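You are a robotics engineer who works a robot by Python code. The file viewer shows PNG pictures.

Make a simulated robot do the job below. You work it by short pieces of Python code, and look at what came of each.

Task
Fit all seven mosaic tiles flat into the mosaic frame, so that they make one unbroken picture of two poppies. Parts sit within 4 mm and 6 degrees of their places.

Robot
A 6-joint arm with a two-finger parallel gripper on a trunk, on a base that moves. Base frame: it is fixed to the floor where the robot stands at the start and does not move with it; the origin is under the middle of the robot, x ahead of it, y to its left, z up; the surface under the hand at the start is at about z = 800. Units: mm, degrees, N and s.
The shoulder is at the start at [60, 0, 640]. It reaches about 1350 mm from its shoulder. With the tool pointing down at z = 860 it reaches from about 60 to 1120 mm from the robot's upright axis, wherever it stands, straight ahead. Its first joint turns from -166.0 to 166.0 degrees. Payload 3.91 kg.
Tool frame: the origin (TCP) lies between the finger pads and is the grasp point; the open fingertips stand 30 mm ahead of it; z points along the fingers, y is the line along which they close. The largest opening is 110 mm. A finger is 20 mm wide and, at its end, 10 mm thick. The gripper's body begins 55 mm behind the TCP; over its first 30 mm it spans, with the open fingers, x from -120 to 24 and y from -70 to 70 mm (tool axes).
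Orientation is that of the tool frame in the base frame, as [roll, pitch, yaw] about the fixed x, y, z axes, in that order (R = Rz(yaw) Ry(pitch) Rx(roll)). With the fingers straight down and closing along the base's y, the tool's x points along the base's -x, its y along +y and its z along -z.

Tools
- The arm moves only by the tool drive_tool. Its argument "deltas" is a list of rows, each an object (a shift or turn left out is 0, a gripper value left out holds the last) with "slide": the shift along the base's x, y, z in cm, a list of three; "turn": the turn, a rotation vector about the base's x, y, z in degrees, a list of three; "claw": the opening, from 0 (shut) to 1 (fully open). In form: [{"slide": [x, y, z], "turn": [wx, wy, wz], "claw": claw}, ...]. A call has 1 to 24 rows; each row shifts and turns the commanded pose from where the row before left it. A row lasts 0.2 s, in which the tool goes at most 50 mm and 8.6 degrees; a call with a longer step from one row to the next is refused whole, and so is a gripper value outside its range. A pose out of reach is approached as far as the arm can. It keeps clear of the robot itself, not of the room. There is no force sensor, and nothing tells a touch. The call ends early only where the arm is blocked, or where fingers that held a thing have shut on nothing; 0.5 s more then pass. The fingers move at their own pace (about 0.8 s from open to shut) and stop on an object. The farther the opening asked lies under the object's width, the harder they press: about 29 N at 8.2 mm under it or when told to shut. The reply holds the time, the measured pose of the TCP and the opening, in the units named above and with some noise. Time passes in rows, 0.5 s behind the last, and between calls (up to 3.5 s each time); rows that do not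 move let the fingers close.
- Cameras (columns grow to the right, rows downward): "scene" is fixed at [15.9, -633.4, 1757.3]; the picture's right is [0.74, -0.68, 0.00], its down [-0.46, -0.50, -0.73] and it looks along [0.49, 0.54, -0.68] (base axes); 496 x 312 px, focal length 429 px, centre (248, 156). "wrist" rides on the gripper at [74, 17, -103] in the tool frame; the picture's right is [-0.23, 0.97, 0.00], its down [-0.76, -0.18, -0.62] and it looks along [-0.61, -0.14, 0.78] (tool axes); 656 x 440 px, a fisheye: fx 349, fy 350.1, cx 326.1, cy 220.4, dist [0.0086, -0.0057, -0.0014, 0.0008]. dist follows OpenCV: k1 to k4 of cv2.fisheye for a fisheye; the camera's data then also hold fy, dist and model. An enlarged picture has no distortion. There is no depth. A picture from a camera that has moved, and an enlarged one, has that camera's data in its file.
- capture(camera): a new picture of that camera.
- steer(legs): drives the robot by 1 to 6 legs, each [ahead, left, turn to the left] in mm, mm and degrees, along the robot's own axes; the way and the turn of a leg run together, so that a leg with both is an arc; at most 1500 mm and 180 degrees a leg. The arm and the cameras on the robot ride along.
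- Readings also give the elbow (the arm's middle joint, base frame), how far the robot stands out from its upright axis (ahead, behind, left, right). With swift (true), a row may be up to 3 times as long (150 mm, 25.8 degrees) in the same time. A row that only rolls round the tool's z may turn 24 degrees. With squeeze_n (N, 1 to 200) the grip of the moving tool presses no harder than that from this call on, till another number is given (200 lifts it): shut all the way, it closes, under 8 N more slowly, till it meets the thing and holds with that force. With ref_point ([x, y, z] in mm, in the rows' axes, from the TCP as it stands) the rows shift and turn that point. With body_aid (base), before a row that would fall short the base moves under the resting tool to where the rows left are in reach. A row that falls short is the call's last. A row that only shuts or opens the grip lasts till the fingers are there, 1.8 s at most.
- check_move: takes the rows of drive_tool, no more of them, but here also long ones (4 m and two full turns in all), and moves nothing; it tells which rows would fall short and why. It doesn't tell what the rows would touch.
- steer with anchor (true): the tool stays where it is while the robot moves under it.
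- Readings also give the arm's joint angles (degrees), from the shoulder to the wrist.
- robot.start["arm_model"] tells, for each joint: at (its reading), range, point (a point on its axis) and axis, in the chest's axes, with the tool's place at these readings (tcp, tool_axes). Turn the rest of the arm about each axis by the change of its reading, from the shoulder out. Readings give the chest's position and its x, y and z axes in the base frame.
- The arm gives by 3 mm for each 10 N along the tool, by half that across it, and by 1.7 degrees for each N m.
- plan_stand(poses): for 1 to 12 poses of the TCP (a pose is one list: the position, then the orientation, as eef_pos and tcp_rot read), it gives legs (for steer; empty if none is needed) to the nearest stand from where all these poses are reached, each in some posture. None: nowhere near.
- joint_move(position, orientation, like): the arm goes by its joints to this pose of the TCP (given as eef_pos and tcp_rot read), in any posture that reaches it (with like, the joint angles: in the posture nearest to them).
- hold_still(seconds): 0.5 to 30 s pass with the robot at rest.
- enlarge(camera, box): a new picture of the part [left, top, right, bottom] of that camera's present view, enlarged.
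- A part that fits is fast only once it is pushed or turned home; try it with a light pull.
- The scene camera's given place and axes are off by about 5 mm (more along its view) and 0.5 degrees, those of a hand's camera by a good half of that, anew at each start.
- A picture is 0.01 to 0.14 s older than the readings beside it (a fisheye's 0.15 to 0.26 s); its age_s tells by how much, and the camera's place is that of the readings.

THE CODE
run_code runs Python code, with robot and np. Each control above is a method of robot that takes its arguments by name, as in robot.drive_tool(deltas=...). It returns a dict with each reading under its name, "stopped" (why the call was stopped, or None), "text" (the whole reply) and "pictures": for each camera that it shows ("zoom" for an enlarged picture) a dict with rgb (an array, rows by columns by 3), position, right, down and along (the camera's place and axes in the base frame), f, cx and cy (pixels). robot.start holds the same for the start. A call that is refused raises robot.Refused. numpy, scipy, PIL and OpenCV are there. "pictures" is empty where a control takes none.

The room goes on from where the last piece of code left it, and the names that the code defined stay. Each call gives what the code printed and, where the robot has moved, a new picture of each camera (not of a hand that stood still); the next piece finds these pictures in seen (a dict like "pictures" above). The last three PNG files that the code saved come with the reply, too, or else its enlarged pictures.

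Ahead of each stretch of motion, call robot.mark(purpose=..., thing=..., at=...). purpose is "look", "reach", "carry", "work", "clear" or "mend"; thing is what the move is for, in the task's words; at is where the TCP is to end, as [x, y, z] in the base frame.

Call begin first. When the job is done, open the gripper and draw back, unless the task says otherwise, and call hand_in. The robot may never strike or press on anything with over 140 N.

Request:
begin()

```text
The code runs in /workdir/runs/start0.
time: 0.0
eef_pos: [528.6, 270.5, 1136.4]
tcp_rot: [-179.9, -0.1, -180.0]
finger_gap: 110.1
joint angles: [-30.0, -4.5, 0.0, 87.8, 0.0, 96.5, 30.0]
elbow: [61.4, -1.7, 1234.1]
robot x, y, heading: [-2.8, -3.1, 0.0]
stands out: [652.0, 305.0, 340.0, 305.0]
chest position: [60.5, 0.3, 638.2]
chest axes: [[1.0, 0.0, -0.0024], [0.0, 1.0, -0.0008], [0.0024, 0.0008, 1.0]]
at 0 s; pictures: scene, wrist
```

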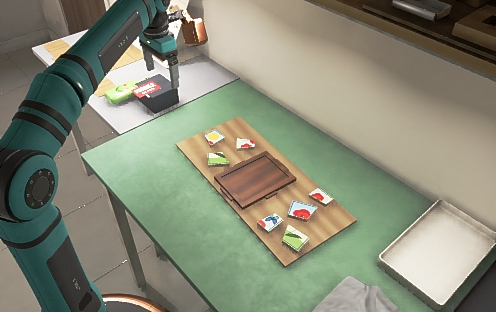

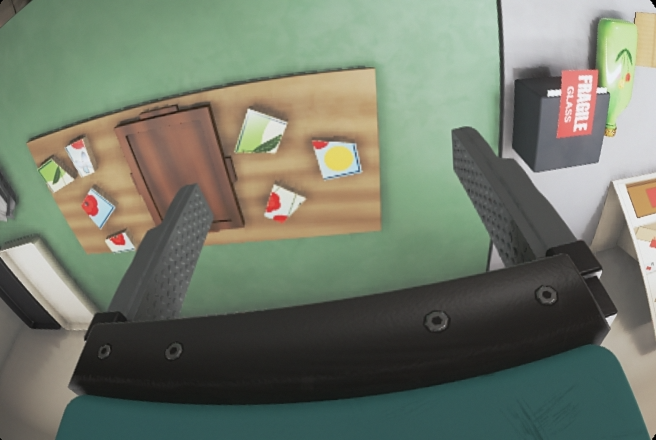

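```python
import numpy as np, cv2, json
from PIL import Image
print(robot.start.keys())
print(robot.start['text'])
print(robot.start['arm_model'])
for k,v in robot.start['pictures'].items():
    print(k,{a:b for a,b in v.items() if a!='rgb'})
r=robot.enlarge(camera='scene',box=[170,110,365,275])
print(r['text'])
z=r['pictures']['zoom']; print(z['rgb'].shape,{a:b for a,b in z.items() if a!='rgb'})
S0=z
```

```text
dict_keys(['stopped', 'text', 'time', 'eef_pos', 'tcp_rot', 'finger_gap', 'joint angles', 'elbow', 'robot x, y, heading', 'stands out', 'chest position', 'chest axes', 'pictures', 'arm_model'])
time: 0.0
eef_pos: [528.6, 270.5, 1136.4]
tcp_rot: [-179.9, -0.1, -180.0]
finger_gap: 110.1
joint angles: [-30.0, -4.5, 0.0, 87.8, 0.0, 96.5, 30.0]
elbow: [61.4, -1.7, 1234.1]
robot x, y, heading: [-2.8, -3.1, 0.0]
stands out: [652.0, 305.0, 340.0, 305.0]
chest position: [60.5, 0.3, 638.2]
chest axes: [[1.0, 0.0, -0.0024], [0.0, 1.0, -0.0008], [0.0024, 0.0008, 1.0]]
{'at': [-30.03, -4.46, 0.0, 87.84, -0.05, 96.55, 30.01], 'range': [[-164.0, 164.0], [-84.0, 118.0], [0.0, 0.0], [2.0, 147.0], [-164.0, 164.0], [-115.0, 115.0], [-172.0, 172.0]], 'point': [[-1.2, -0.4, -149.3], [-1.5, -0.5, 0.7], [-13.9, -7.6, 177.9], [-3.0, -1.0, 595.3], [142.8, 83.3, 661.8], [462.7, 268.2, 705.6], [463.0, 268.2, 635.6]], 'axis': [[0.0024, 0.0008, -1.0], [-0.5004, 0.8658, -0.0005], [0.0, 0.0, 0.0], [-0.5004, 0.8658, -0.0005], [0.8597, 0.497, 0.1178], [-0.5003, 0.8658, -0.0013], [0.0039, 0.0008, -1.0]], 'slides': [False, False, False, False, False, False, False], 'tcp': [463.6, 268.3, 500.6], 'tool_axes': [[-1.0, -0.0002, -0.0039], [-0.0002, 1.0, 0.0008], [0.0039, 0.0008, -1.0]]}
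scene {'position': array([  15.9, -633.4, 1757.3]), 'right': array([ 0.7362, -0.6768,  0.    ]), 'down': array([-0.4625, -0.5031, -0.7301]), 'along': array([ 0.4941,  0.5375, -0.6833]), 'f': 428.6, 'cx': 248.0, 'cy': 156.0, 'age_s': 0.037}
wrist {'position': array([ 455.1,  285.9, 1239.7]), 'right': array([ 0.2267,  0.974 , -0.0024]), 'down': array([ 0.7619, -0.1758,  0.6234]), 'along': array([ 0.6068, -0.143 , -0.7819]), 'f': 349.0, 'cx': 326.1, 'cy': 220.4, 'fy': 350.1, 'dist': array([ 0.0086, -0.0057, -0.0014,  0.0008]), 'model': 'fisheye', 'age_s': 0.212}
1.89 times; it has an f, cx and cy of its own
(312, 496, 3) {'position': array([  15.9, -633.4, 1757.3]), 'right': array([ 0.7362, -0.6768,  0.    ]), 'down': array([-0.4625, -0.5031, -0.7301]), 'along': array([ 0.4941,  0.5375, -0.6833]), 'f': 810.5, 'cx': 211.1, 'cy': 87.0, 'age_s': 0.037}
at 0 s; pictures: 002_zoom.png
```

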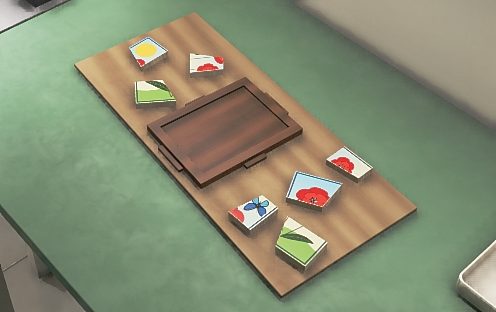

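```python
def enl(cam,cx,cy,w,h=None):
    if h is None: h = w*(312/496 if cam=='scene' else 440/656)
    r=robot.enlarge(camera=cam,box=[int(round(cx-w/2)),int(round(cy-h/2)),int(round(cx+w/2)),int(round(cy+h/2))])
    return r['pictures']['zoom']
def save(im,name,s=1):
    a=im['rgb'] if isinstance(im,dict) else im
    if s!=1: a=cv2.resize(a,None,fx=s,fy=s,interpolation=cv2.INTER_CUBIC)
    Image.fromarray(a).save(name)
SA=enl('scene',230,148,82); SB=enl('scene',255,180,96); SC=enl('scene',310,205,82); SD=enl('scene',284,231,82)
save(SA,'a.png',2);save(SB,'b.png',2); save(np.vstack([SC['rgb'],SD['rgb']]),'c.png',2)
```

```text
at 0 s; pictures: a.png, b.png, c.png
```

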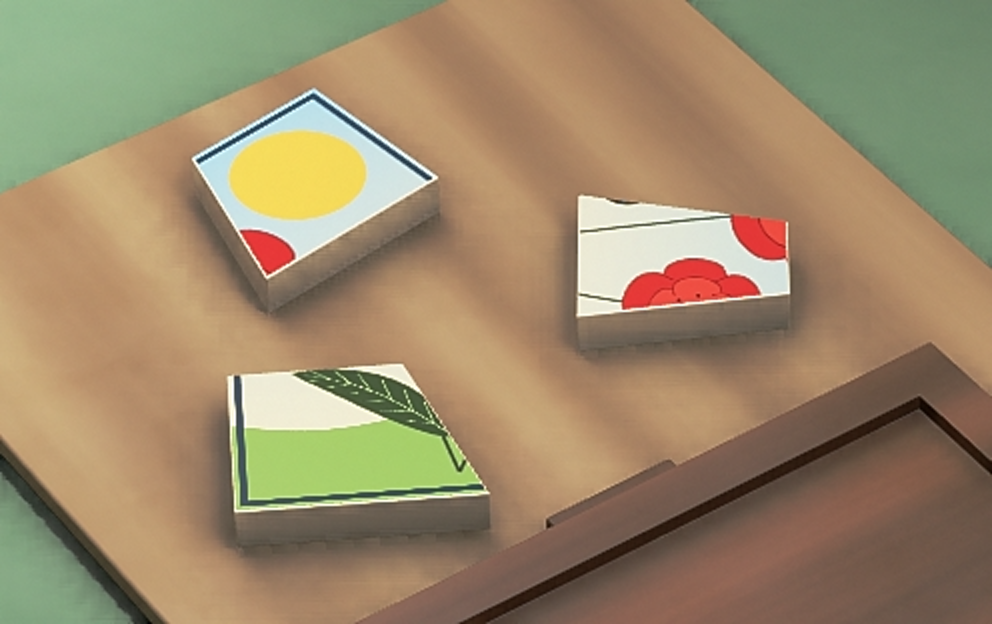

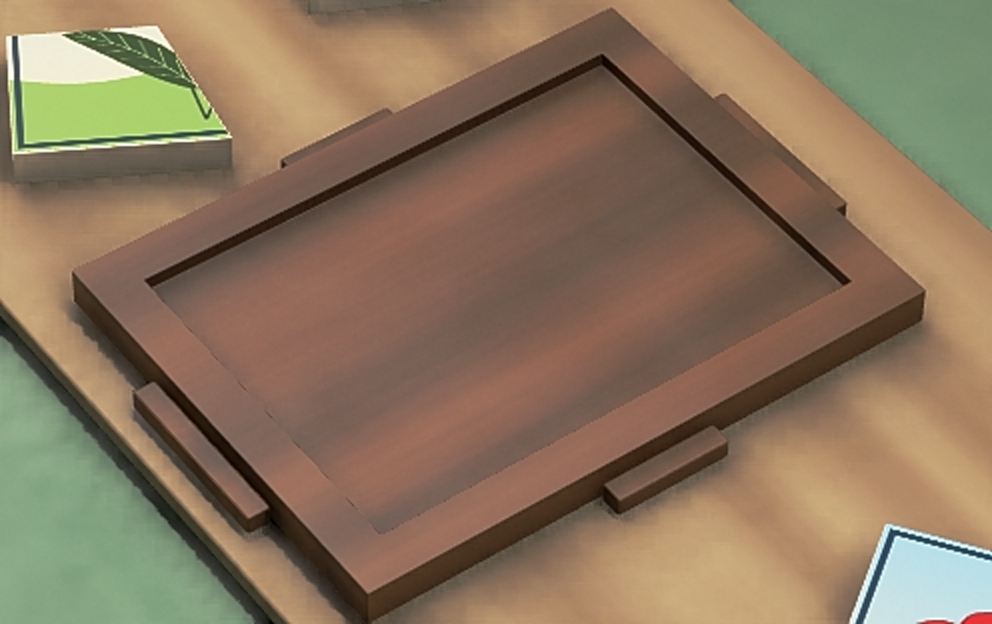

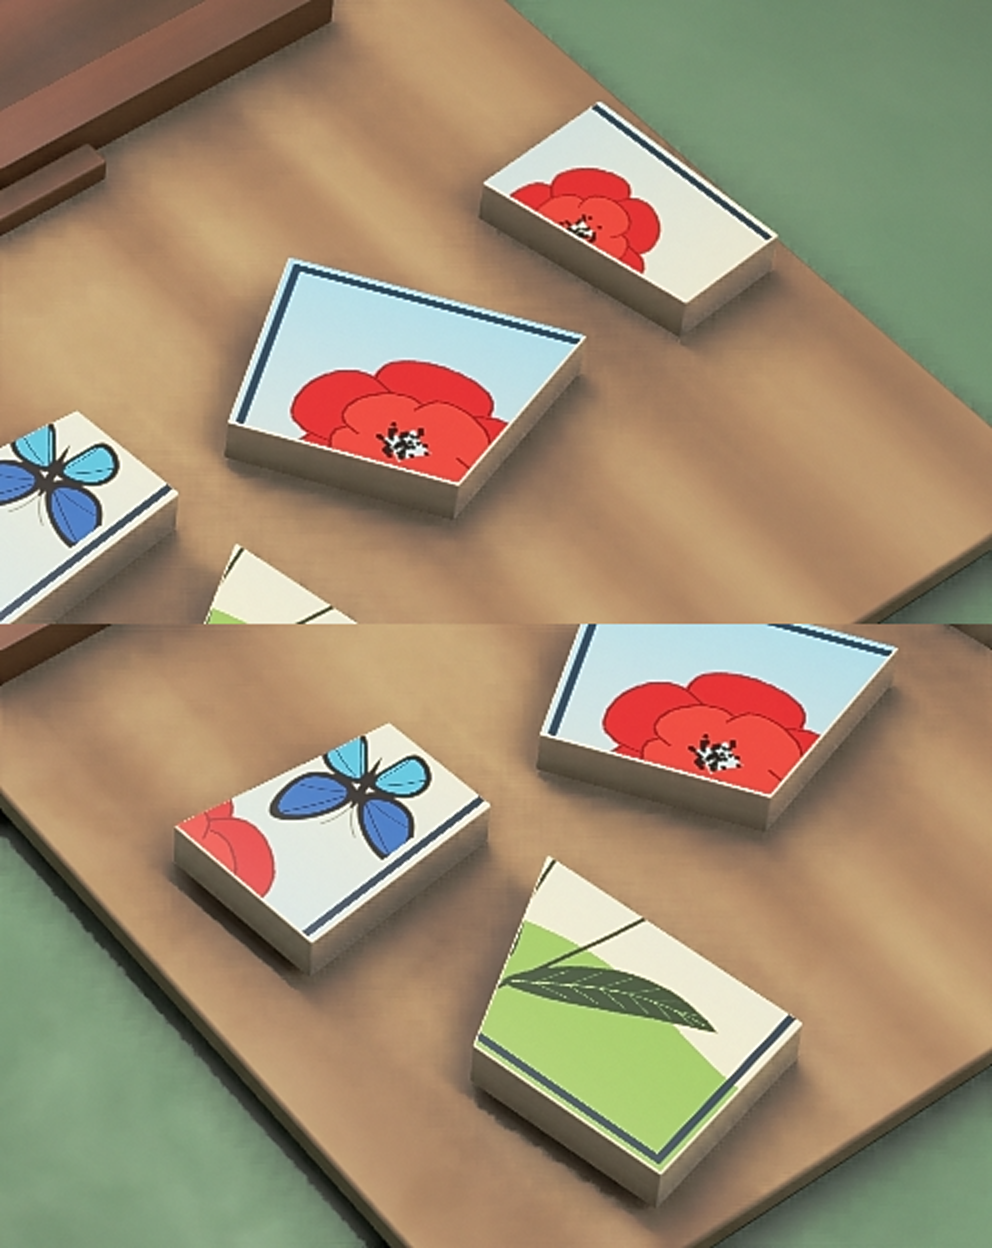

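```python
WA=enl('wrist',295,163,190); WB=enl('wrist',180,168,200); WC=enl('wrist',90,197,190)
for w in (WA,WB,WC): print(w['rgb'].shape,{a:b for a,b in w.items() if a!='rgb'})
save(WA,'a.png',1.5);save(WB,'b.png',1.5); save(WC,'c.png',1.5)
```

```text
Traceback (most recent call last):
  File "code3", line 2, in <module>
    WA=enl('wrist',295,163,190); WB=enl('wrist',180,168,200); WC=enl('wrist',90,197,190)
                                                                 ~~~^^^^^^^^^^^^^^^^^^^^
  File "code2", line 4, in enl
    r=robot.enlarge(camera=cam,box=[int(round(cx-w/2)),int(round(cy-h/2)),int(round(cx+w/2)),int(round(cy+h/2))])
Refused: -5 is not a number from 0 to 656
at 0 s; pictures: 007_zoom.png, 008_zoom.png
```

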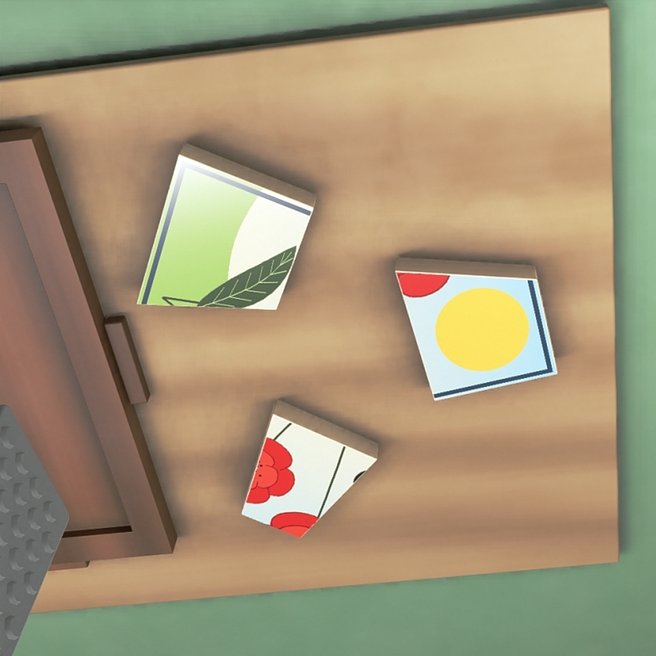

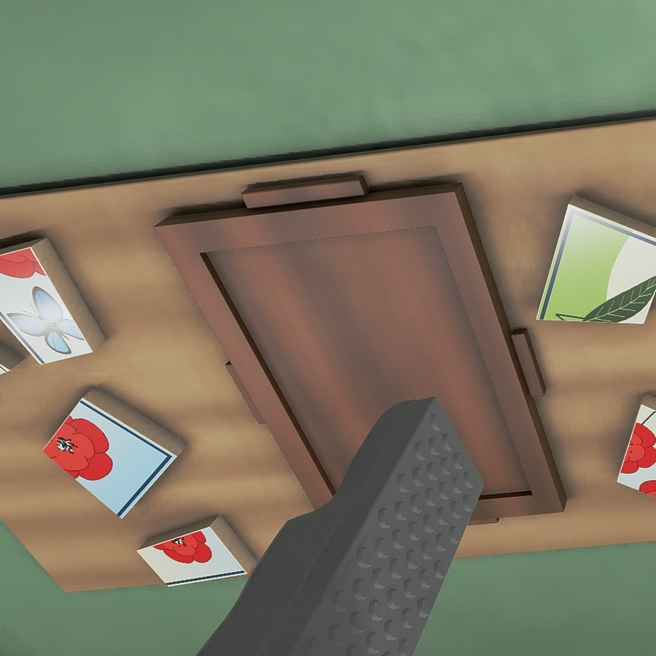

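```python
WC=enl('wrist',88,197,140,140)
for w in (WA,WB,WC,SA,SB,SC,SD): print(w['rgb'].shape,{a:b for a,b in w.items() if a!='rgb'})
save(WA,'a.png',1.5);save(WB,'b.png',1.5); save(WC,'c.png',1.5)
```

```text
(656, 656, 3) {'position': array([ 455.1,  285.9, 1239.7]), 'right': array([ 0.2267,  0.974 , -0.0024]), 'down': array([ 0.7619, -0.1758,  0.6234]), 'along': array([ 0.6068, -0.143 , -0.7819]), 'f': 1117.5, 'cx': 440.2, 'cy': 528.1, 'age_s': 0.212}
(656, 656, 3) {'position': array([ 455.1,  285.9, 1239.7]), 'right': array([ 0.2267,  0.974 , -0.0024]), 'down': array([ 0.7619, -0.1758,  0.6234]), 'along': array([ 0.6068, -0.143 , -0.7819]), 'f': 863.7, 'cx': 770.4, 'cy': 492.6, 'age_s': 0.212}
(656, 656, 3) {'position': array([ 455.1,  285.9, 1239.7]), 'right': array([ 0.2267,  0.974 , -0.0024]), 'down': array([ 0.7619, -0.1758,  0.6234]), 'along': array([ 0.6068, -0.143 , -0.7819]), 'f': 893.7, 'cx': 1122.6, 'cy': 415.3, 'age_s': 0.212}
(312, 496, 3) {'position': array([  15.9, -633.4, 1757.3]), 'right': array([ 0.7362, -0.6768,  0.    ]), 'down': array([-0.4625, -0.5031, -0.7301]), 'along': array([ 0.4941,  0.5375, -0.6833]), 'f': 2571.6, 'cx': 356.0, 'cy': 204.0, 'age_s': 0.037}
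(312, 496, 3) {'position': array([  15.9, -633.4, 1757.3]), 'right': array([ 0.7362, -0.6768,  0.    ]), 'down': array([-0.4625, -0.5031, -0.7301]), 'along': array([ 0.4941,  0.5375, -0.6833]), 'f': 2214.5, 'cx': 211.8, 'cy': 32.0, 'age_s': 0.037}
(312, 496, 3) {'position': array([  15.9, -633.4, 1757.3]), 'right': array([ 0.7362, -0.6768,  0.    ]), 'down': array([-0.4625, -0.5031, -0.7301]), 'along': array([ 0.4941,  0.5375, -0.6833]), 'f': 2571.6, 'cx': -124.0, 'cy': -138.0, 'age_s': 0.037}
(312, 496, 3) {'position': array([  15.9, -633.4, 1757.3]), 'right': array([ 0.7362, -0.6768,  0.    ]), 'down': array([-0.4625, -0.5031, -0.7301]), 'along': array([ 0.4941,  0.5375, -0.6833]), 'f': 2571.6, 'cx': 32.0, 'cy': -294.0, 'age_s': 0.037}
at 0 s; pictures: a.png, b.png, c.png
```

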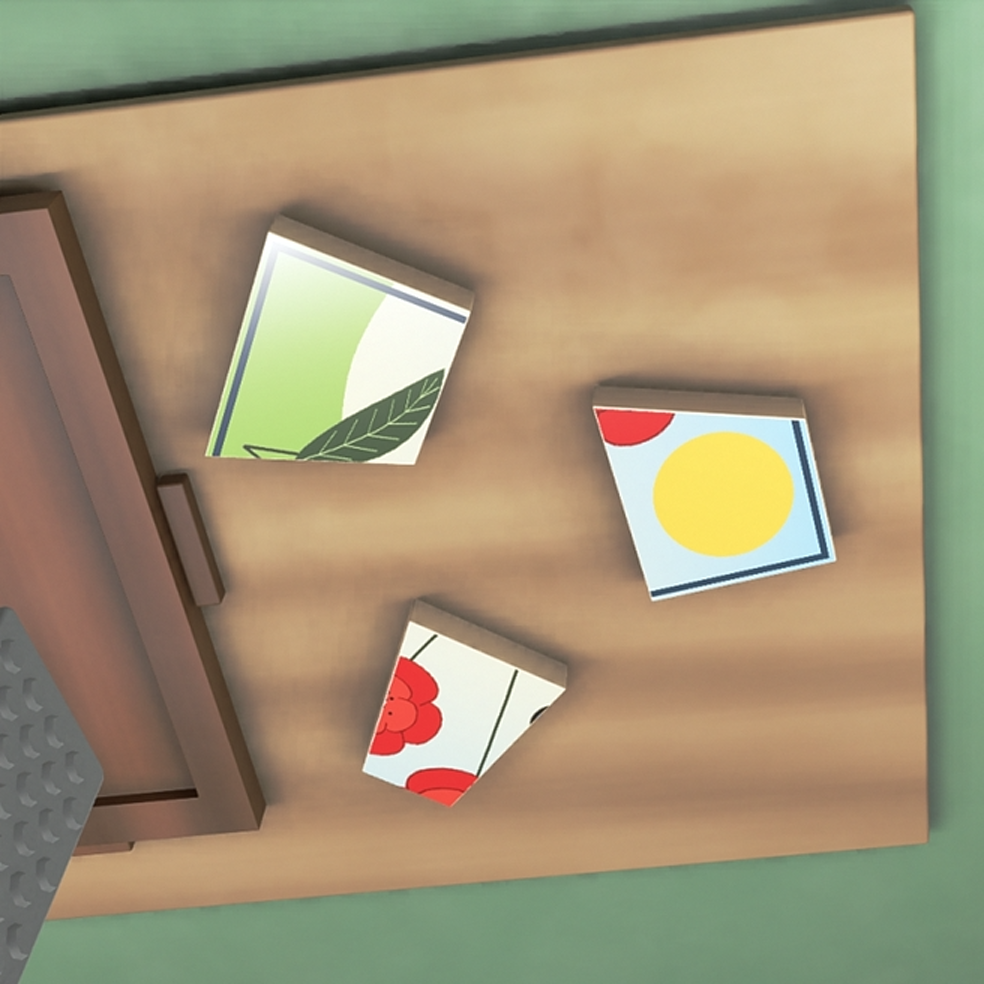

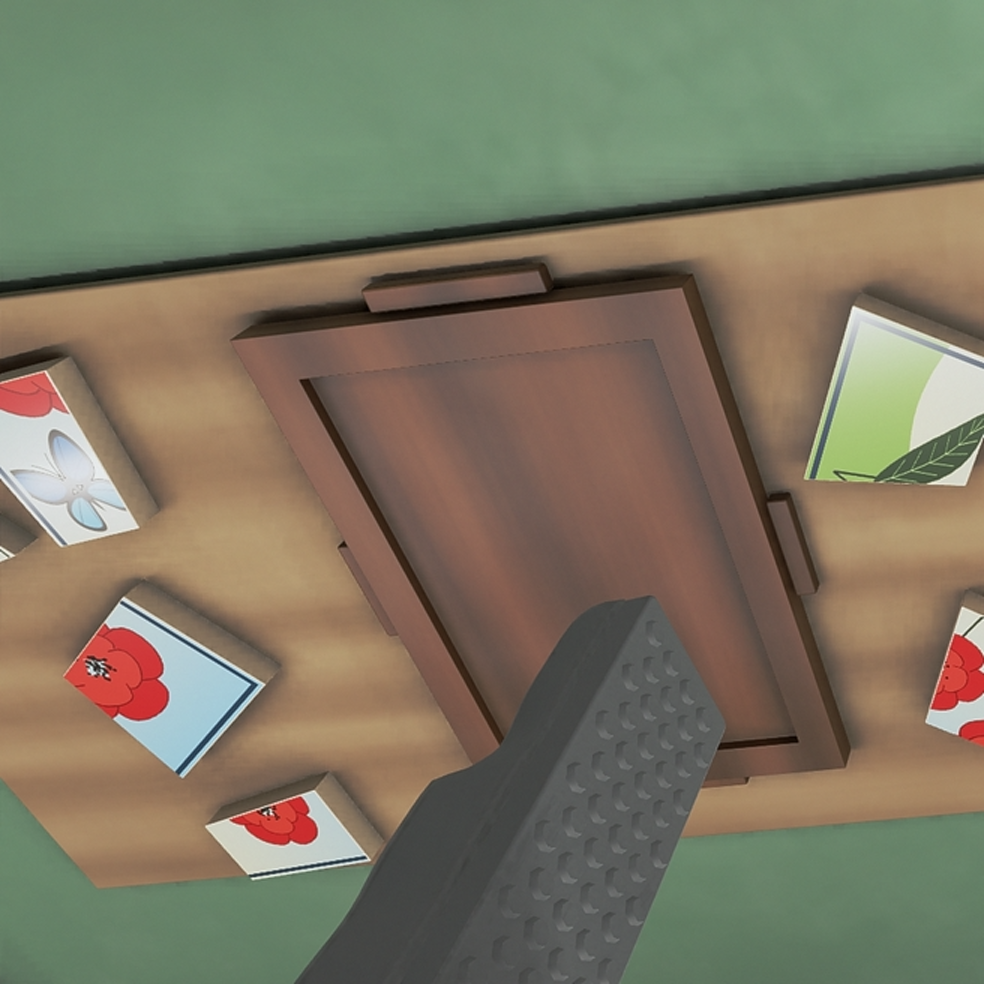

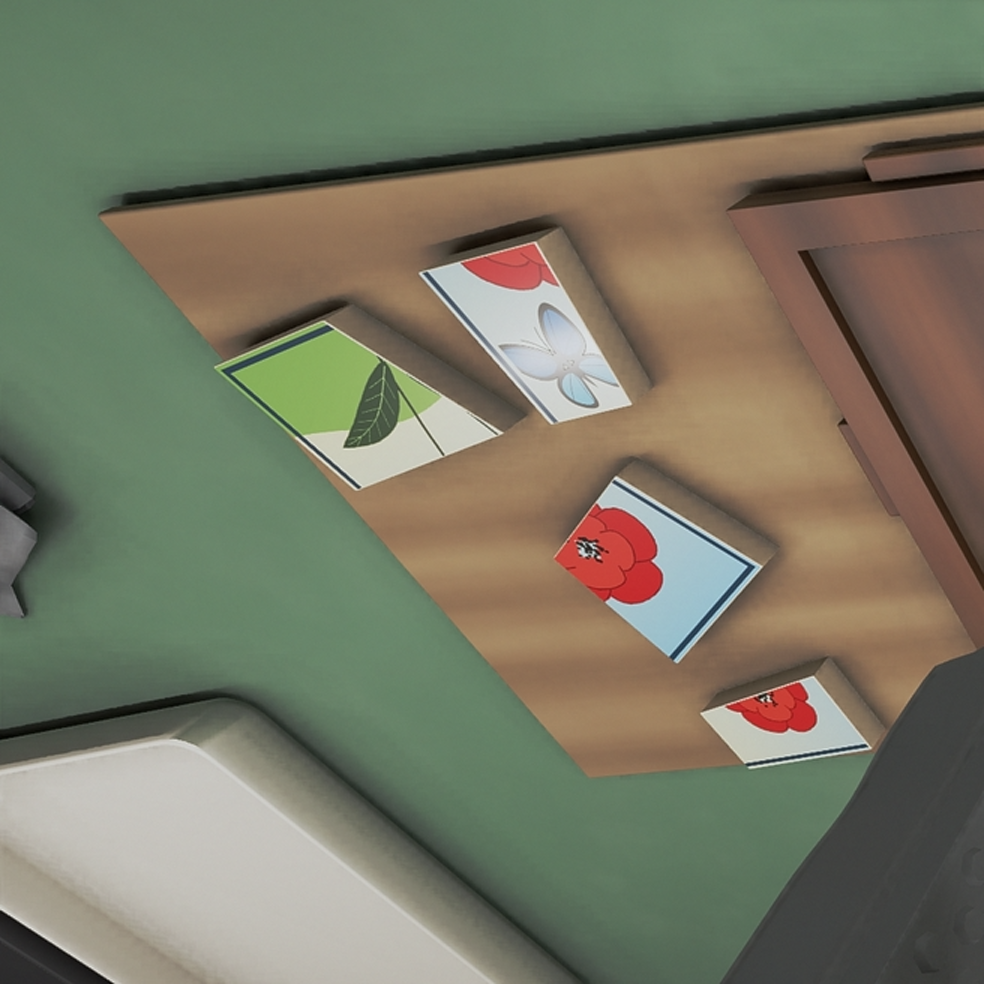

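```python
from scipy.spatial.transform import Rotation as Rot
from scipy.optimize import least_squares
np.set_printoptions(precision=2,suppress=True,linewidth=160)
def camR(c):
    M=np.array([c['right'],c['down'],c['along']]).T
    U,_,Vt=np.linalg.svd(M); return U@Vt
def ray(c,uv):
    uv=np.asarray(uv,float)
    d=np.stack([(uv[...,0]-c['cx'])/c['f'],(uv[...,1]-c['cy'])/c['f'],np.ones(uv.shape[:-1])],-1)@camR(c).T
    return np.array(c['position'],float),d/np.linalg.norm(d,axis=-1,keepdims=True)
def onz(c,uv,z):
    o,d=ray(c,uv); return o+d*((z-o[2])/d[...,2])[...,None]
def proj(c,P):
    q=(np.asarray(P,float)-c['position'])@camR(c)
    if c.get('model')=='fisheye':
        r=np.hypot(q[...,0],q[...,1]); th=np.arctan2(r,q[...,2]); k=c['dist']
        td=th*(1+k[0]*th**2+k[1]*th**4+k[2]*th**6+k[3]*th**8); s=td/np.maximum(r,1e-9)
        return np.stack([c['f']*q[...,0]*s+c['cx'],c['fy']*q[...,1]*s+c['cy']],-1)
    return np.stack([c['f']*q[...,0]/q[...,2]+c['cx'],c['f']*q[...,1]/q[...,2]+c['cy']],-1)
def tri(obs):
    A=np.zeros((3,3));b=np.zeros(3);L=[]
    for c,uv in obs:
        o,d=ray(c,uv);M=np.eye(3)-np.outer(d,d);A+=M;b+=M@o;L.append((M,o))
    p=np.linalg.solve(A,b); return p,[np.linalg.norm(M@(p-o)) for M,o in L]
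A=lambda l,s:np.array(l,float)/s
OB={
'SUN':[(SA,A([(314,88),(438,178),(268,278),(192,159)],2)),(WA,A([(836,561),(652,601),(593,406),(805,419)],1.5))],
'GL':[(SA,A([(236,512),(227,377),(403,364),(488,492)],2)),(WA,A([(269,232),(470,311),(415,464),(206,456)],1.5))],
'CEN':[(SA,A([(580,195),(788,222),(790,293),(578,317)],2)),(WA,A([(566,689),(452,806),(362,771),(410,621)],1.5))],
'EP':[(SC,A([(599,101),(777,237),(686,304),(483,183)],2)),(WC,A([(871,749),(749,768),(701,712),(813,676)],1.5))],
'CP':[(SC,A([(290,258),(586,337),(459,485),(228,422)],2)),(WC,A([(762,567),(678,662),(555,557),(616,475)],1.5))],
'BF':[(SD,A([(389,100),(490,180),(310,317),(174,204)],2)),(WC,A([(632,404),(553,424),(419,273),(536,241)],1.5))],
'GR':[(SD,A([(550,232),(801,400),(661,550),(473,421)],2)),(WC,A([(503,433),(357,490),(214,367),(326,321)],1.5))],
'FO':[(SB,A([(368,594),(72,273),(611,8)],2)),(WB,A([(232,339),(684,288),(845,767)],1.5))],
'FI':[(SB,A([(385,533),(145,281),(603,54)],2)),(WB,A([(300,379),(654,339),(798,742)],1.5))],
}
P0={}
for k,o in OB.items():
    P=[]
    for i in range(len(o[0][1])):
        p,e=tri([(c,u[i]) for c,u in o]);P.append(p);print(k,p,np.round(e,1))
    P=np.array(P);P0[k]=P;print('  sides',np.linalg.norm(np.roll(P,-1,0)-P,axis=1))
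print('board',tri([(WC,A((100,215),1.5)),(S0,(281,296))]),tri([(WC,A((590,777),1.5)),(S0,(417,208))]),tri([(WA,A((913,13),1.5)),(S0,(74,64))]),tri([(WA,A((927,842),1.5)),(S0,(194,12))]))
```

```text
SUN [703.23 278.3  822.55] [3.8 3.8]
SUN [703.87 224.14 822.86] [4.1 4.1]
SUN [641.59 222.88 822.7 ] [3.5 3.5]
SUN [658.41 277.52 821.75] [3.6 3.6]
  sides [54.16 62.29 57.17 44.83]
GL [577.29 156.03 823.42] [3.6 3.6]
GL [608.43 198.81 822.93] [3.7 3.7]
GL [646.62 171.16 823.07] [3.8 3.8]
GL [630.47 117.02 824.57] [4.1 4.1]
  sides [52.92 47.14 56.52 65.97]
CEN [728.04 191.71 823.23] [4.1 4.1]
CEN [763.26 144.52 823.3 ] [4.4 4.4]
CEN [742.77 121.77 824.22] [4.4 4.4]
CEN [694.09 153.77 823.38] [4.2 4.2]
  sides [58.88 30.63 58.27 50.92]
EP [ 757.78 -139.98  826.31] [5.7 5.7]
EP [ 755.82 -197.81  826.13] [6. 6.]
EP [ 723.42 -196.7   825.78] [5.7 5.7]
EP [ 716.4  -138.82  826.15] [5.6 5.6]
  sides [57.86 32.43 58.3  41.4 ]
CP [ 664.05 -123.94  826.11] [5.4 5.4]
CP [ 697.87 -187.54  825.85] [5.6 5.6]
CP [ 642.27 -197.27  826.16] [5.4 5.4]
CP [ 616.3  -148.95  826.25] [5.1 5.1]
  sides [72.03 56.44 54.86 53.91]
BF [ 592.69 -123.21  825.98] [5.1 5.1]
BF [ 593.03 -155.52  826.29] [5.2 5.2]
BF [ 535.01 -155.93  826.96] [5.2 5.2]
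BF [ 534.8  -111.86  825.9 ] [4.9 4.9]
  sides [32.31 58.02 44.08 58.99]
GR [ 592.11 -175.19  826.53] [5.2 5.2]
GR [ 599.68 -244.47  826.81] [5.8 5.8]
GR [ 547.4  -250.69  827.25] [5.5 5.5]
GR [ 542.07 -199.88  826.65] [5.4 5.4]
  sides [69.69 52.64 51.09 55.8 ]
FO [540.32 -45.72 825.05] [4.4 4.4]
FO [559.11 105.31 823.09] [4.2 4.2]
FO [756.97  81.69 824.36] [4.7 4.7]
  sides [152.21 199.27 251.34]
FI [557.87 -32.66 825.26] [3.9 3.9]
FI [572.49  88.19 823.38] [4. 4.]
FI [740.16  68.   824.48] [4.7 4.7]
  sides [121.75 168.89 208.24]
board (array([ 496.74, -255.51,  813.71]), [np.float64(5.774342346137814), np.float64(5.774342346138072)]) (array([ 753.9 , -285.86,  812.82]), [np.float64(6.6360533015239795), np.float64(6.636053301524145)]) (array([567.67, 321.25, 807.58]), [np.float64(3.0859220844615334), np.float64(3.0859220844614583)]) (array([823.37, 289.54, 810.4 ]), [np.float64(4.381757244658311), np.float64(4.381757244658572)])
at 0 s; pictures: none, as the robot has not moved
```

```python
FL0=enl('wrist',185,215,110,110); FR0=enl('wrist',478,165,110,110)
r=robot.capture(camera='wrist'); print(r['text'], r.keys()); print({a:b for a,b in r['pictures']['wrist'].items() if a!='rgb'})
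def Rof(rpy): return Rot.from_euler('xyz',rpy,degrees=True).as_matrix()
Rt=Rof(robot.start['tcp_rot']); pt=np.array(robot.start['eef_pos'])
c=robot.start['pictures']['wrist']
print(Rt.T@(c['position']-pt)); print(np.round(Rt.T@camR(c),4).tolist())
for nm,F,s in (('a',FL0,-1),('b',FR0,1)):
    im=cv2.resize(F['rgb'],None,fx=1.5,fy=1.5,interpolation=cv2.INTER_CUBIC)
    for x in (-10,10):
        for y in (55,65):
            for z in (30,20,0):
                u=proj(F,pt+Rt@np.array([x,s*y,z]))*1.5
                cv2.circle(im,(int(u[0]),int(u[1])),3,(255,0,0) if y==55 else (0,0,255),-1)
    save(im,nm+'.png'); print(F['f'],F['cx'],F['cy'])
```

```text
taken dict_keys(['stopped', 'text', 'taken', 'pictures'])
{'position': array([ 455.1,  285.9, 1239.7]), 'right': array([ 0.23,  0.97, -0.  ]), 'down': array([ 0.76, -0.18,  0.62]), 'along': array([ 0.61, -0.14, -0.78]), 'f': 349.0, 'cx': 326.1, 'cy': 220.4, 'fy': 350.1, 'dist': array([ 0.01, -0.01, -0.  ,  0.  ]), 'model': 'fisheye', 'age_s': 0.212}
[  73.68   15.22 -103.2 ]
[[-0.2266, -0.7608, -0.6081], [0.974, -0.1769, -0.1417], [0.0002, -0.6244, 0.7811]]
1709.4 1085.8 358.0
1582.3 -450.5 623.0
at 0 s; pictures: a.png, b.png
```

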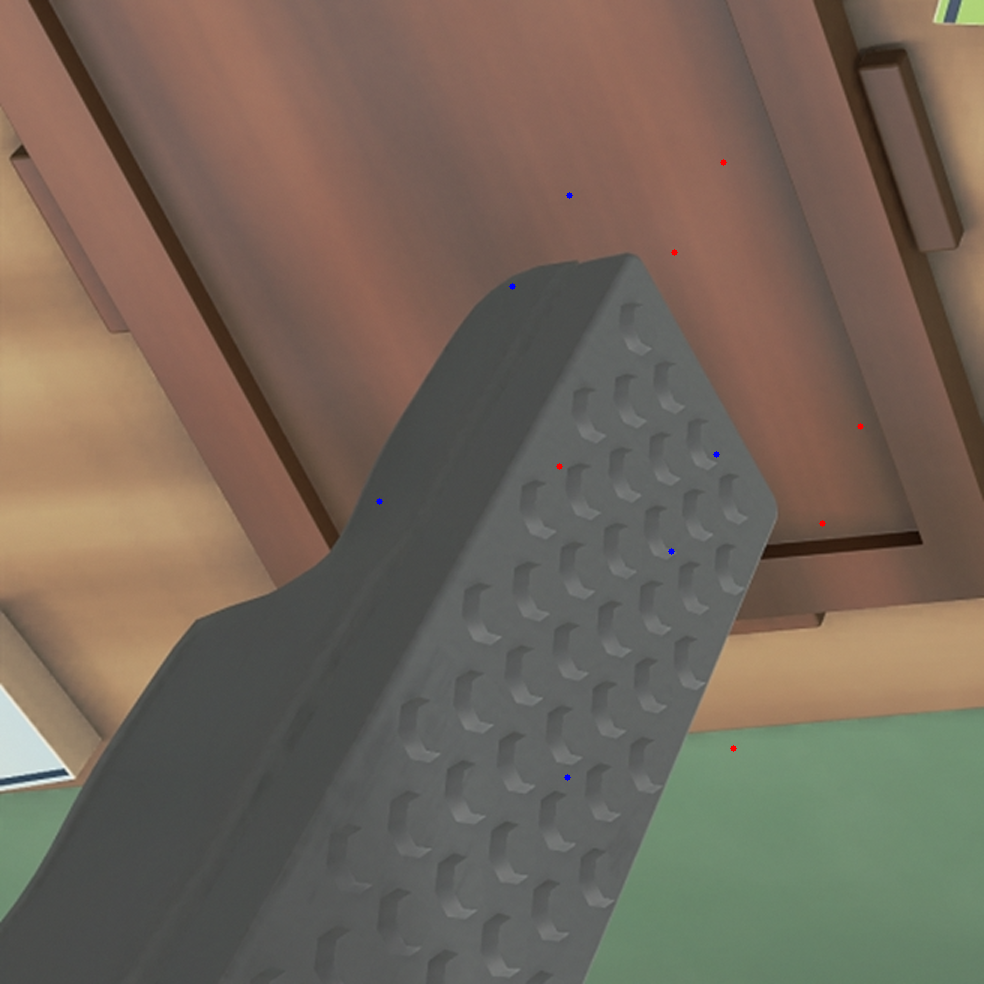

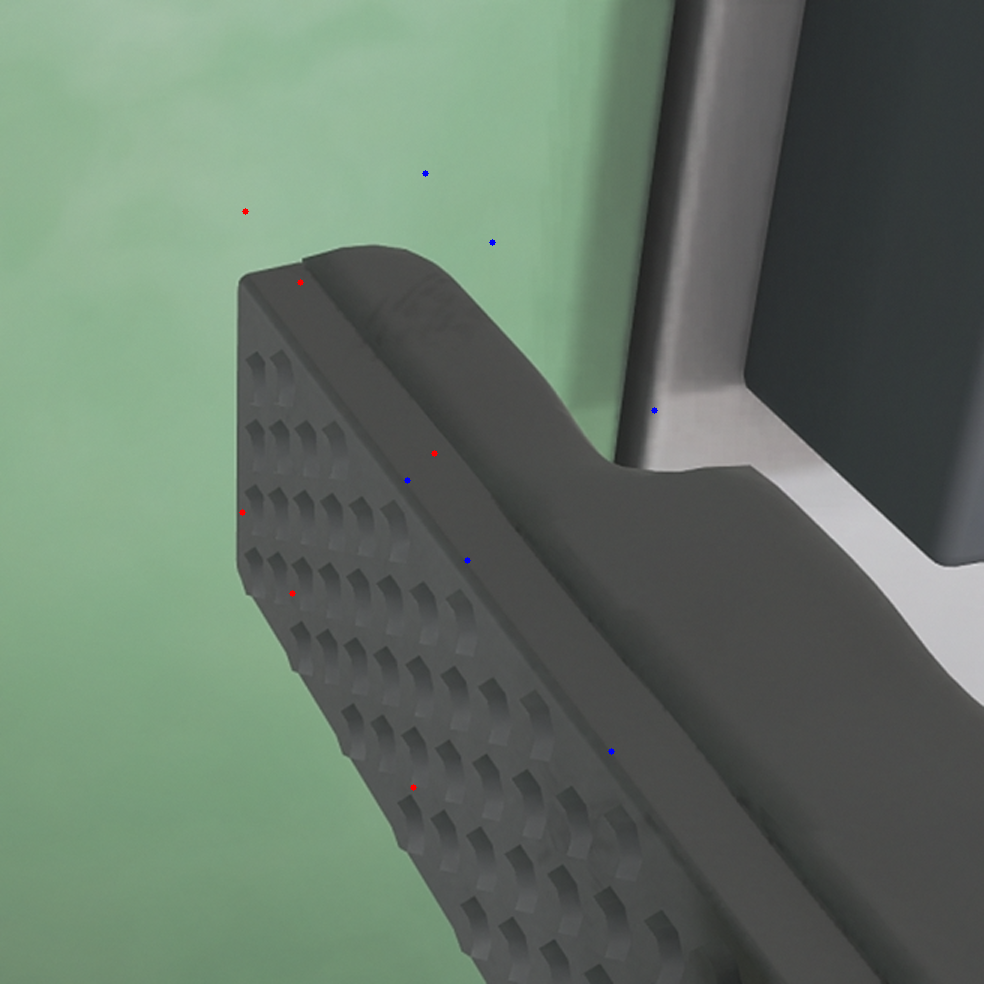

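```python
np.set_printoptions(precision=3,suppress=True,linewidth=160)
Rc0=Rt.T@camR(c); pc0=Rt.T@(c['position']-pt)
def nrm(F,uv): uv=np.asarray(uv,float); return np.stack([(uv[...,0]-F['cx'])/F['f'],(uv[...,1]-F['cy'])/F['f']],-1)
fo=np.vstack([nrm(FL0,A([(636,251),(780,510)],1.5)),nrm(FR0,A([(239,275),(237,572)],1.5))])
def res(x,wr):
    w=x[6]
    P=np.array([[w,-55,30],[-w,-55,30],[w,55,30],[-w,55,30]])
    q=(P-(pc0+x[:3]))@(Rot.from_rotvec(np.radians(x[3:6])).as_matrix()@Rc0)
    return np.r_[((q[:,:2]/q[:,2:])-fo).ravel()*1600,x[3:6]*wr]
for wr in (100,3,0.01):
    s=least_squares(res,np.r_[np.zeros(6),10],args=(wr,)); print(s.x,s.fun)
am=robot.start['arm_model']; Ch=np.array(robot.start['chest axes']).T
print(np.array(robot.start['chest position'])+Ch@np.array(am['tcp']))
```

```text
[-0.615  2.796  8.573 -0.007  0.     0.012  9.601] [-0.705 -3.13  -0.598 -3.358  0.747  2.818  0.411  3.003 -0.678  0.003  1.17 ]
[-0.721  2.433  8.422 -0.263  0.043  0.19   9.598] [-0.311  0.126  0.291 -0.359 -0.211  0.038  0.271  0.16  -0.789  0.129  0.569]
[-0.95   1.534  8.072 -0.541  0.191  0.041  9.595] [-0.037 -0.044  0.037  0.038 -0.03   0.052  0.035 -0.047 -0.005  0.002  0.   ]
[ 525.301  269.    1137.473]
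at 0 s; pictures: none, as the robot has not moved
```

```python
from scipy.ndimage import map_coordinates, gaussian_filter1d, gaussian_filter
VIEWS={}   # id -> full picture dict
VIEWS['scene']=robot.start['pictures']['scene']; VIEWS['w0']=robot.start['pictures']['wrist']
READ={'w0':robot.start}
def shot_uv(cam,uv,m=8):
    W,H=(496,312) if cam=='scene' else (656,440)
    lo=uv.min(0)-m;hi=uv.max(0)+m
    lo=np.maximum(lo,0);hi=np.minimum(hi,[W,H])
    return robot.enlarge(camera=cam,box=[int(lo[0]),int(lo[1]),int(np.ceil(hi[0])),int(np.ceil(hi[1]))])['pictures']['zoom']
def fit_edge(img,a,b,nout,R=6,sign=-1,t0=0.08,t1=0.92,mask=None,minamp=4,outer=True,tol=0.6):
    # img: float single channel; a,b: continuous px; returns two points on the fitted line
    L=np.linalg.norm(b-a);n=max(10,int(L*(t1-t0)/3)); t=np.linspace(t0,t1,n); e=(b-a)/L
    nn=np.array([-e[1],e[0]]); nn*=np.sign(nn@nout)
    s=np.arange(-R-2,R+2.01,0.25)
    base=a+t[:,None]*(b-a)
    ok=(base[:,0]>R+3)&(base[:,1]>R+3)&(base[:,0]<img.shape[1]-R-3)&(base[:,1]<img.shape[0]-R-3)
    if mask is not None: ok&=mask(base)
    if ok.sum()<6: return None
    base=base[ok];t=t[ok]
    prof=0
    for dd in (-1,0,1):
        P=base[:,None,:]+s[None,:,None]*nn+dd*e
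        prof=prof+map_coordinates(img,[P[...,1]-0.5,P[...,0]-0.5],order=1,mode='nearest')/3
    g=sign*gaussian_filter1d(prof,2.5,axis=1,order=1)*4
    T=[];D=[]
    for i in range(len(t)):
        gi=g[i];pk=np.where((gi[1:-1]>gi[:-2])&(gi[1:-1]>=gi[2:])&(gi[1:-1]>minamp)&(abs(s[1:-1])<=R))[0]+1
        if not len(pk): continue
        pk=pk[gi[pk]>0.35*gi[pk].max()]
        j=pk[-1] if outer is True else (pk[np.argmax(gi[pk])] if outer is False else pk[np.argmin(abs(s[pk]))])
        d=s[j]+0.25*0.5*(gi[j-1]-gi[j+1])/(gi[j-1]-2*gi[j]+gi[j+1])
        T.append(t[i]);D.append(d)
    T=np.array(T);D=np.array(D)
    if len(T)<6: return None
    rng=np.random.default_rng(0);best=None
    for _ in range(150):
        i,j=rng.choice(len(T),2,replace=False)
        p=np.polyfit(T[[i,j]],D[[i,j]],1);inl=abs(np.polyval(p,T)-D)<tol
        if best is None or inl.sum()>best.sum(): best=inl
    for _ in range(2):
        p=np.polyfit(T[best],D[best],1);best=abs(np.polyval(p,T)-D)<tol
    if best.sum()<6 or best.sum()<0.3*len(t): return None
    tt=np.percentile(T[best],[8,92])
    return dict(pts=a+tt[:,None]*(b-a)+np.polyval(p,tt)[:,None]*nn,frac=best.sum()/len(t),n=int(best.sum()),all=a+T[best][:,None]*(b-a)+D[best][:,None]*nn)
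def isect(p,q):
    l1=np.cross([*p[0],1],[*p[1],1]);l2=np.cross([*q[0],1],[*q[1],1]);x=np.cross(l1,l2);return x[:2]/x[2]
def quad_edges(Z,uv,R=6,**kw):
    img=Z['rgb'].astype(float)@np.array([0.25,0.45,0.3]);cen=uv.mean(0)
    return [fit_edge(img,uv[i],uv[(i+1)%4],(uv[i]+uv[(i+1)%4])/2-cen,R=R,**kw) for i in range(4)]
def draw(Z,E,s=1,uv=None):
    im=cv2.resize(Z['rgb'],None,fx=s,fy=s,interpolation=cv2.INTER_CUBIC)
    for e in E:
        if e is None: continue
        for p in e['all']: cv2.circle(im,(int((p[0]*s-.5)*16),int((p[1]*s-.5)*16)),12,(255,0,255),-1,cv2.LINE_AA,4)
    if uv is not None:
        for p in uv: cv2.circle(im,(int((p[0]*s-.5)*16),int((p[1]*s-.5)*16)),40,(0,255,255),1,cv2.LINE_AA,4)
    return im
def retarget(Z1,uv,Z2): return nrm(Z1,uv)*Z2['f']+[Z2['cx'],Z2['cy']]
TILES=['CP','SUN','BF','CEN','EP','GL','GR']
# corner order TL,TR,BR,BL in the picture
ORD={'CP':[0,1,2,3],'SUN':[3,0,1,2],'BF':[2,3,0,1],'CEN':[1,2,3,0],'EP':[3,0,1,2],'GL':[1,2,3,0],'GR':[0,1,2,3]}
EOBS=[] # (view, object, edge, normalized pts, f)
ims={'scene':[],'w0':[]};ZZ={}
for k in TILES:
    for (Z1,uv),v,cam in zip(OB[k],('scene','w0'),('scene','wrist')):
        uv=uv[ORD[k]]
        o,d=ray(Z1,uv); Z=shot_uv(cam,proj(VIEWS[v],o+500*d)); ZZ[v,k]=Z
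        u=retarget(Z1,uv,Z); E=quad_edges(Z,u,R=2.5 if cam=='scene' else 5)
        for i,e in enumerate(E):
            if e is not None: EOBS.append((v,k,i,nrm(Z,e['pts']),Z['f']))
        print(k,v,Z['rgb'].shape,Z['f'],[None if e is None else round(e['frac'],2) for e in E])
        s=2 if cam=='scene' else 1
        im=draw(Z,E,s); cc=(u.mean(0)*s).astype(int); im=np.pad(im,((250,250),(250,250),(0,0)))
        ims[v].append(im[cc[1]+30:cc[1]+470,cc[0]+30:cc[0]+470])
for v,n in (('scene','a'),('w0','b')):
    l=ims[v]+[np.zeros_like(ims[v][0])]; save(np.vstack([np.hstack(l[:4]),np.hstack(l[4:])]),n+'.png')
```

```text
CP scene (312, 496, 3) 3714.6 [np.float64(1.0), np.float64(1.0), np.float64(1.0), np.float64(1.0)]
CP w0 (656, 656, 3) 2447.2 [np.float64(1.0), np.float64(0.6), np.float64(1.0), np.float64(1.0)]
SUN scene (312, 496, 3) 4052.3 [np.float64(1.0), np.float64(1.0), np.float64(1.0), np.float64(1.0)]
SUN w0 (656, 656, 3) 2447.2 [np.float64(1.0), np.float64(1.0), np.float64(1.0), np.float64(1.0)]
BF scene (312, 496, 3) 3820.7 [np.float64(1.0), np.float64(0.69), np.float64(0.92), np.float64(1.0)]
BF w0 (656, 656, 3) 2447.2 [np.float64(1.0), np.float64(1.0), np.float64(1.0), np.float64(1.0)]
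CEN scene (312, 496, 3) 4952.8 [np.float64(0.95), np.float64(0.96), np.float64(0.97), np.float64(0.55)]
CEN w0 (656, 656, 3) 2447.2 [np.float64(0.41), np.float64(0.94), np.float64(1.0), np.float64(0.8)]
EP scene (312, 496, 3) 3933.1 [np.float64(1.0), np.float64(1.0), np.float64(1.0), np.float64(1.0)]
EP w0 (656, 656, 3) 2447.2 [np.float64(1.0), np.float64(1.0), np.float64(0.97), np.float64(1.0)]
GL scene (312, 496, 3) 4611.2 [np.float64(0.68), np.float64(0.82), np.float64(1.0), np.float64(1.0)]
GL w0 (656, 656, 3) 2447.2 [np.float64(1.0), np.float64(0.67), np.float64(1.0), np.float64(1.0)]
GR scene (312, 496, 3) 3109.9 [np.float64(0.96), np.float64(1.0), np.float64(1.0), np.float64(0.91)]
GR w0 (656, 656, 3) 1984.2 [np.float64(1.0), np.float64(0.96), np.float64(1.0), np.float64(1.0)]
at 0 s; pictures: a.png, b.png
```

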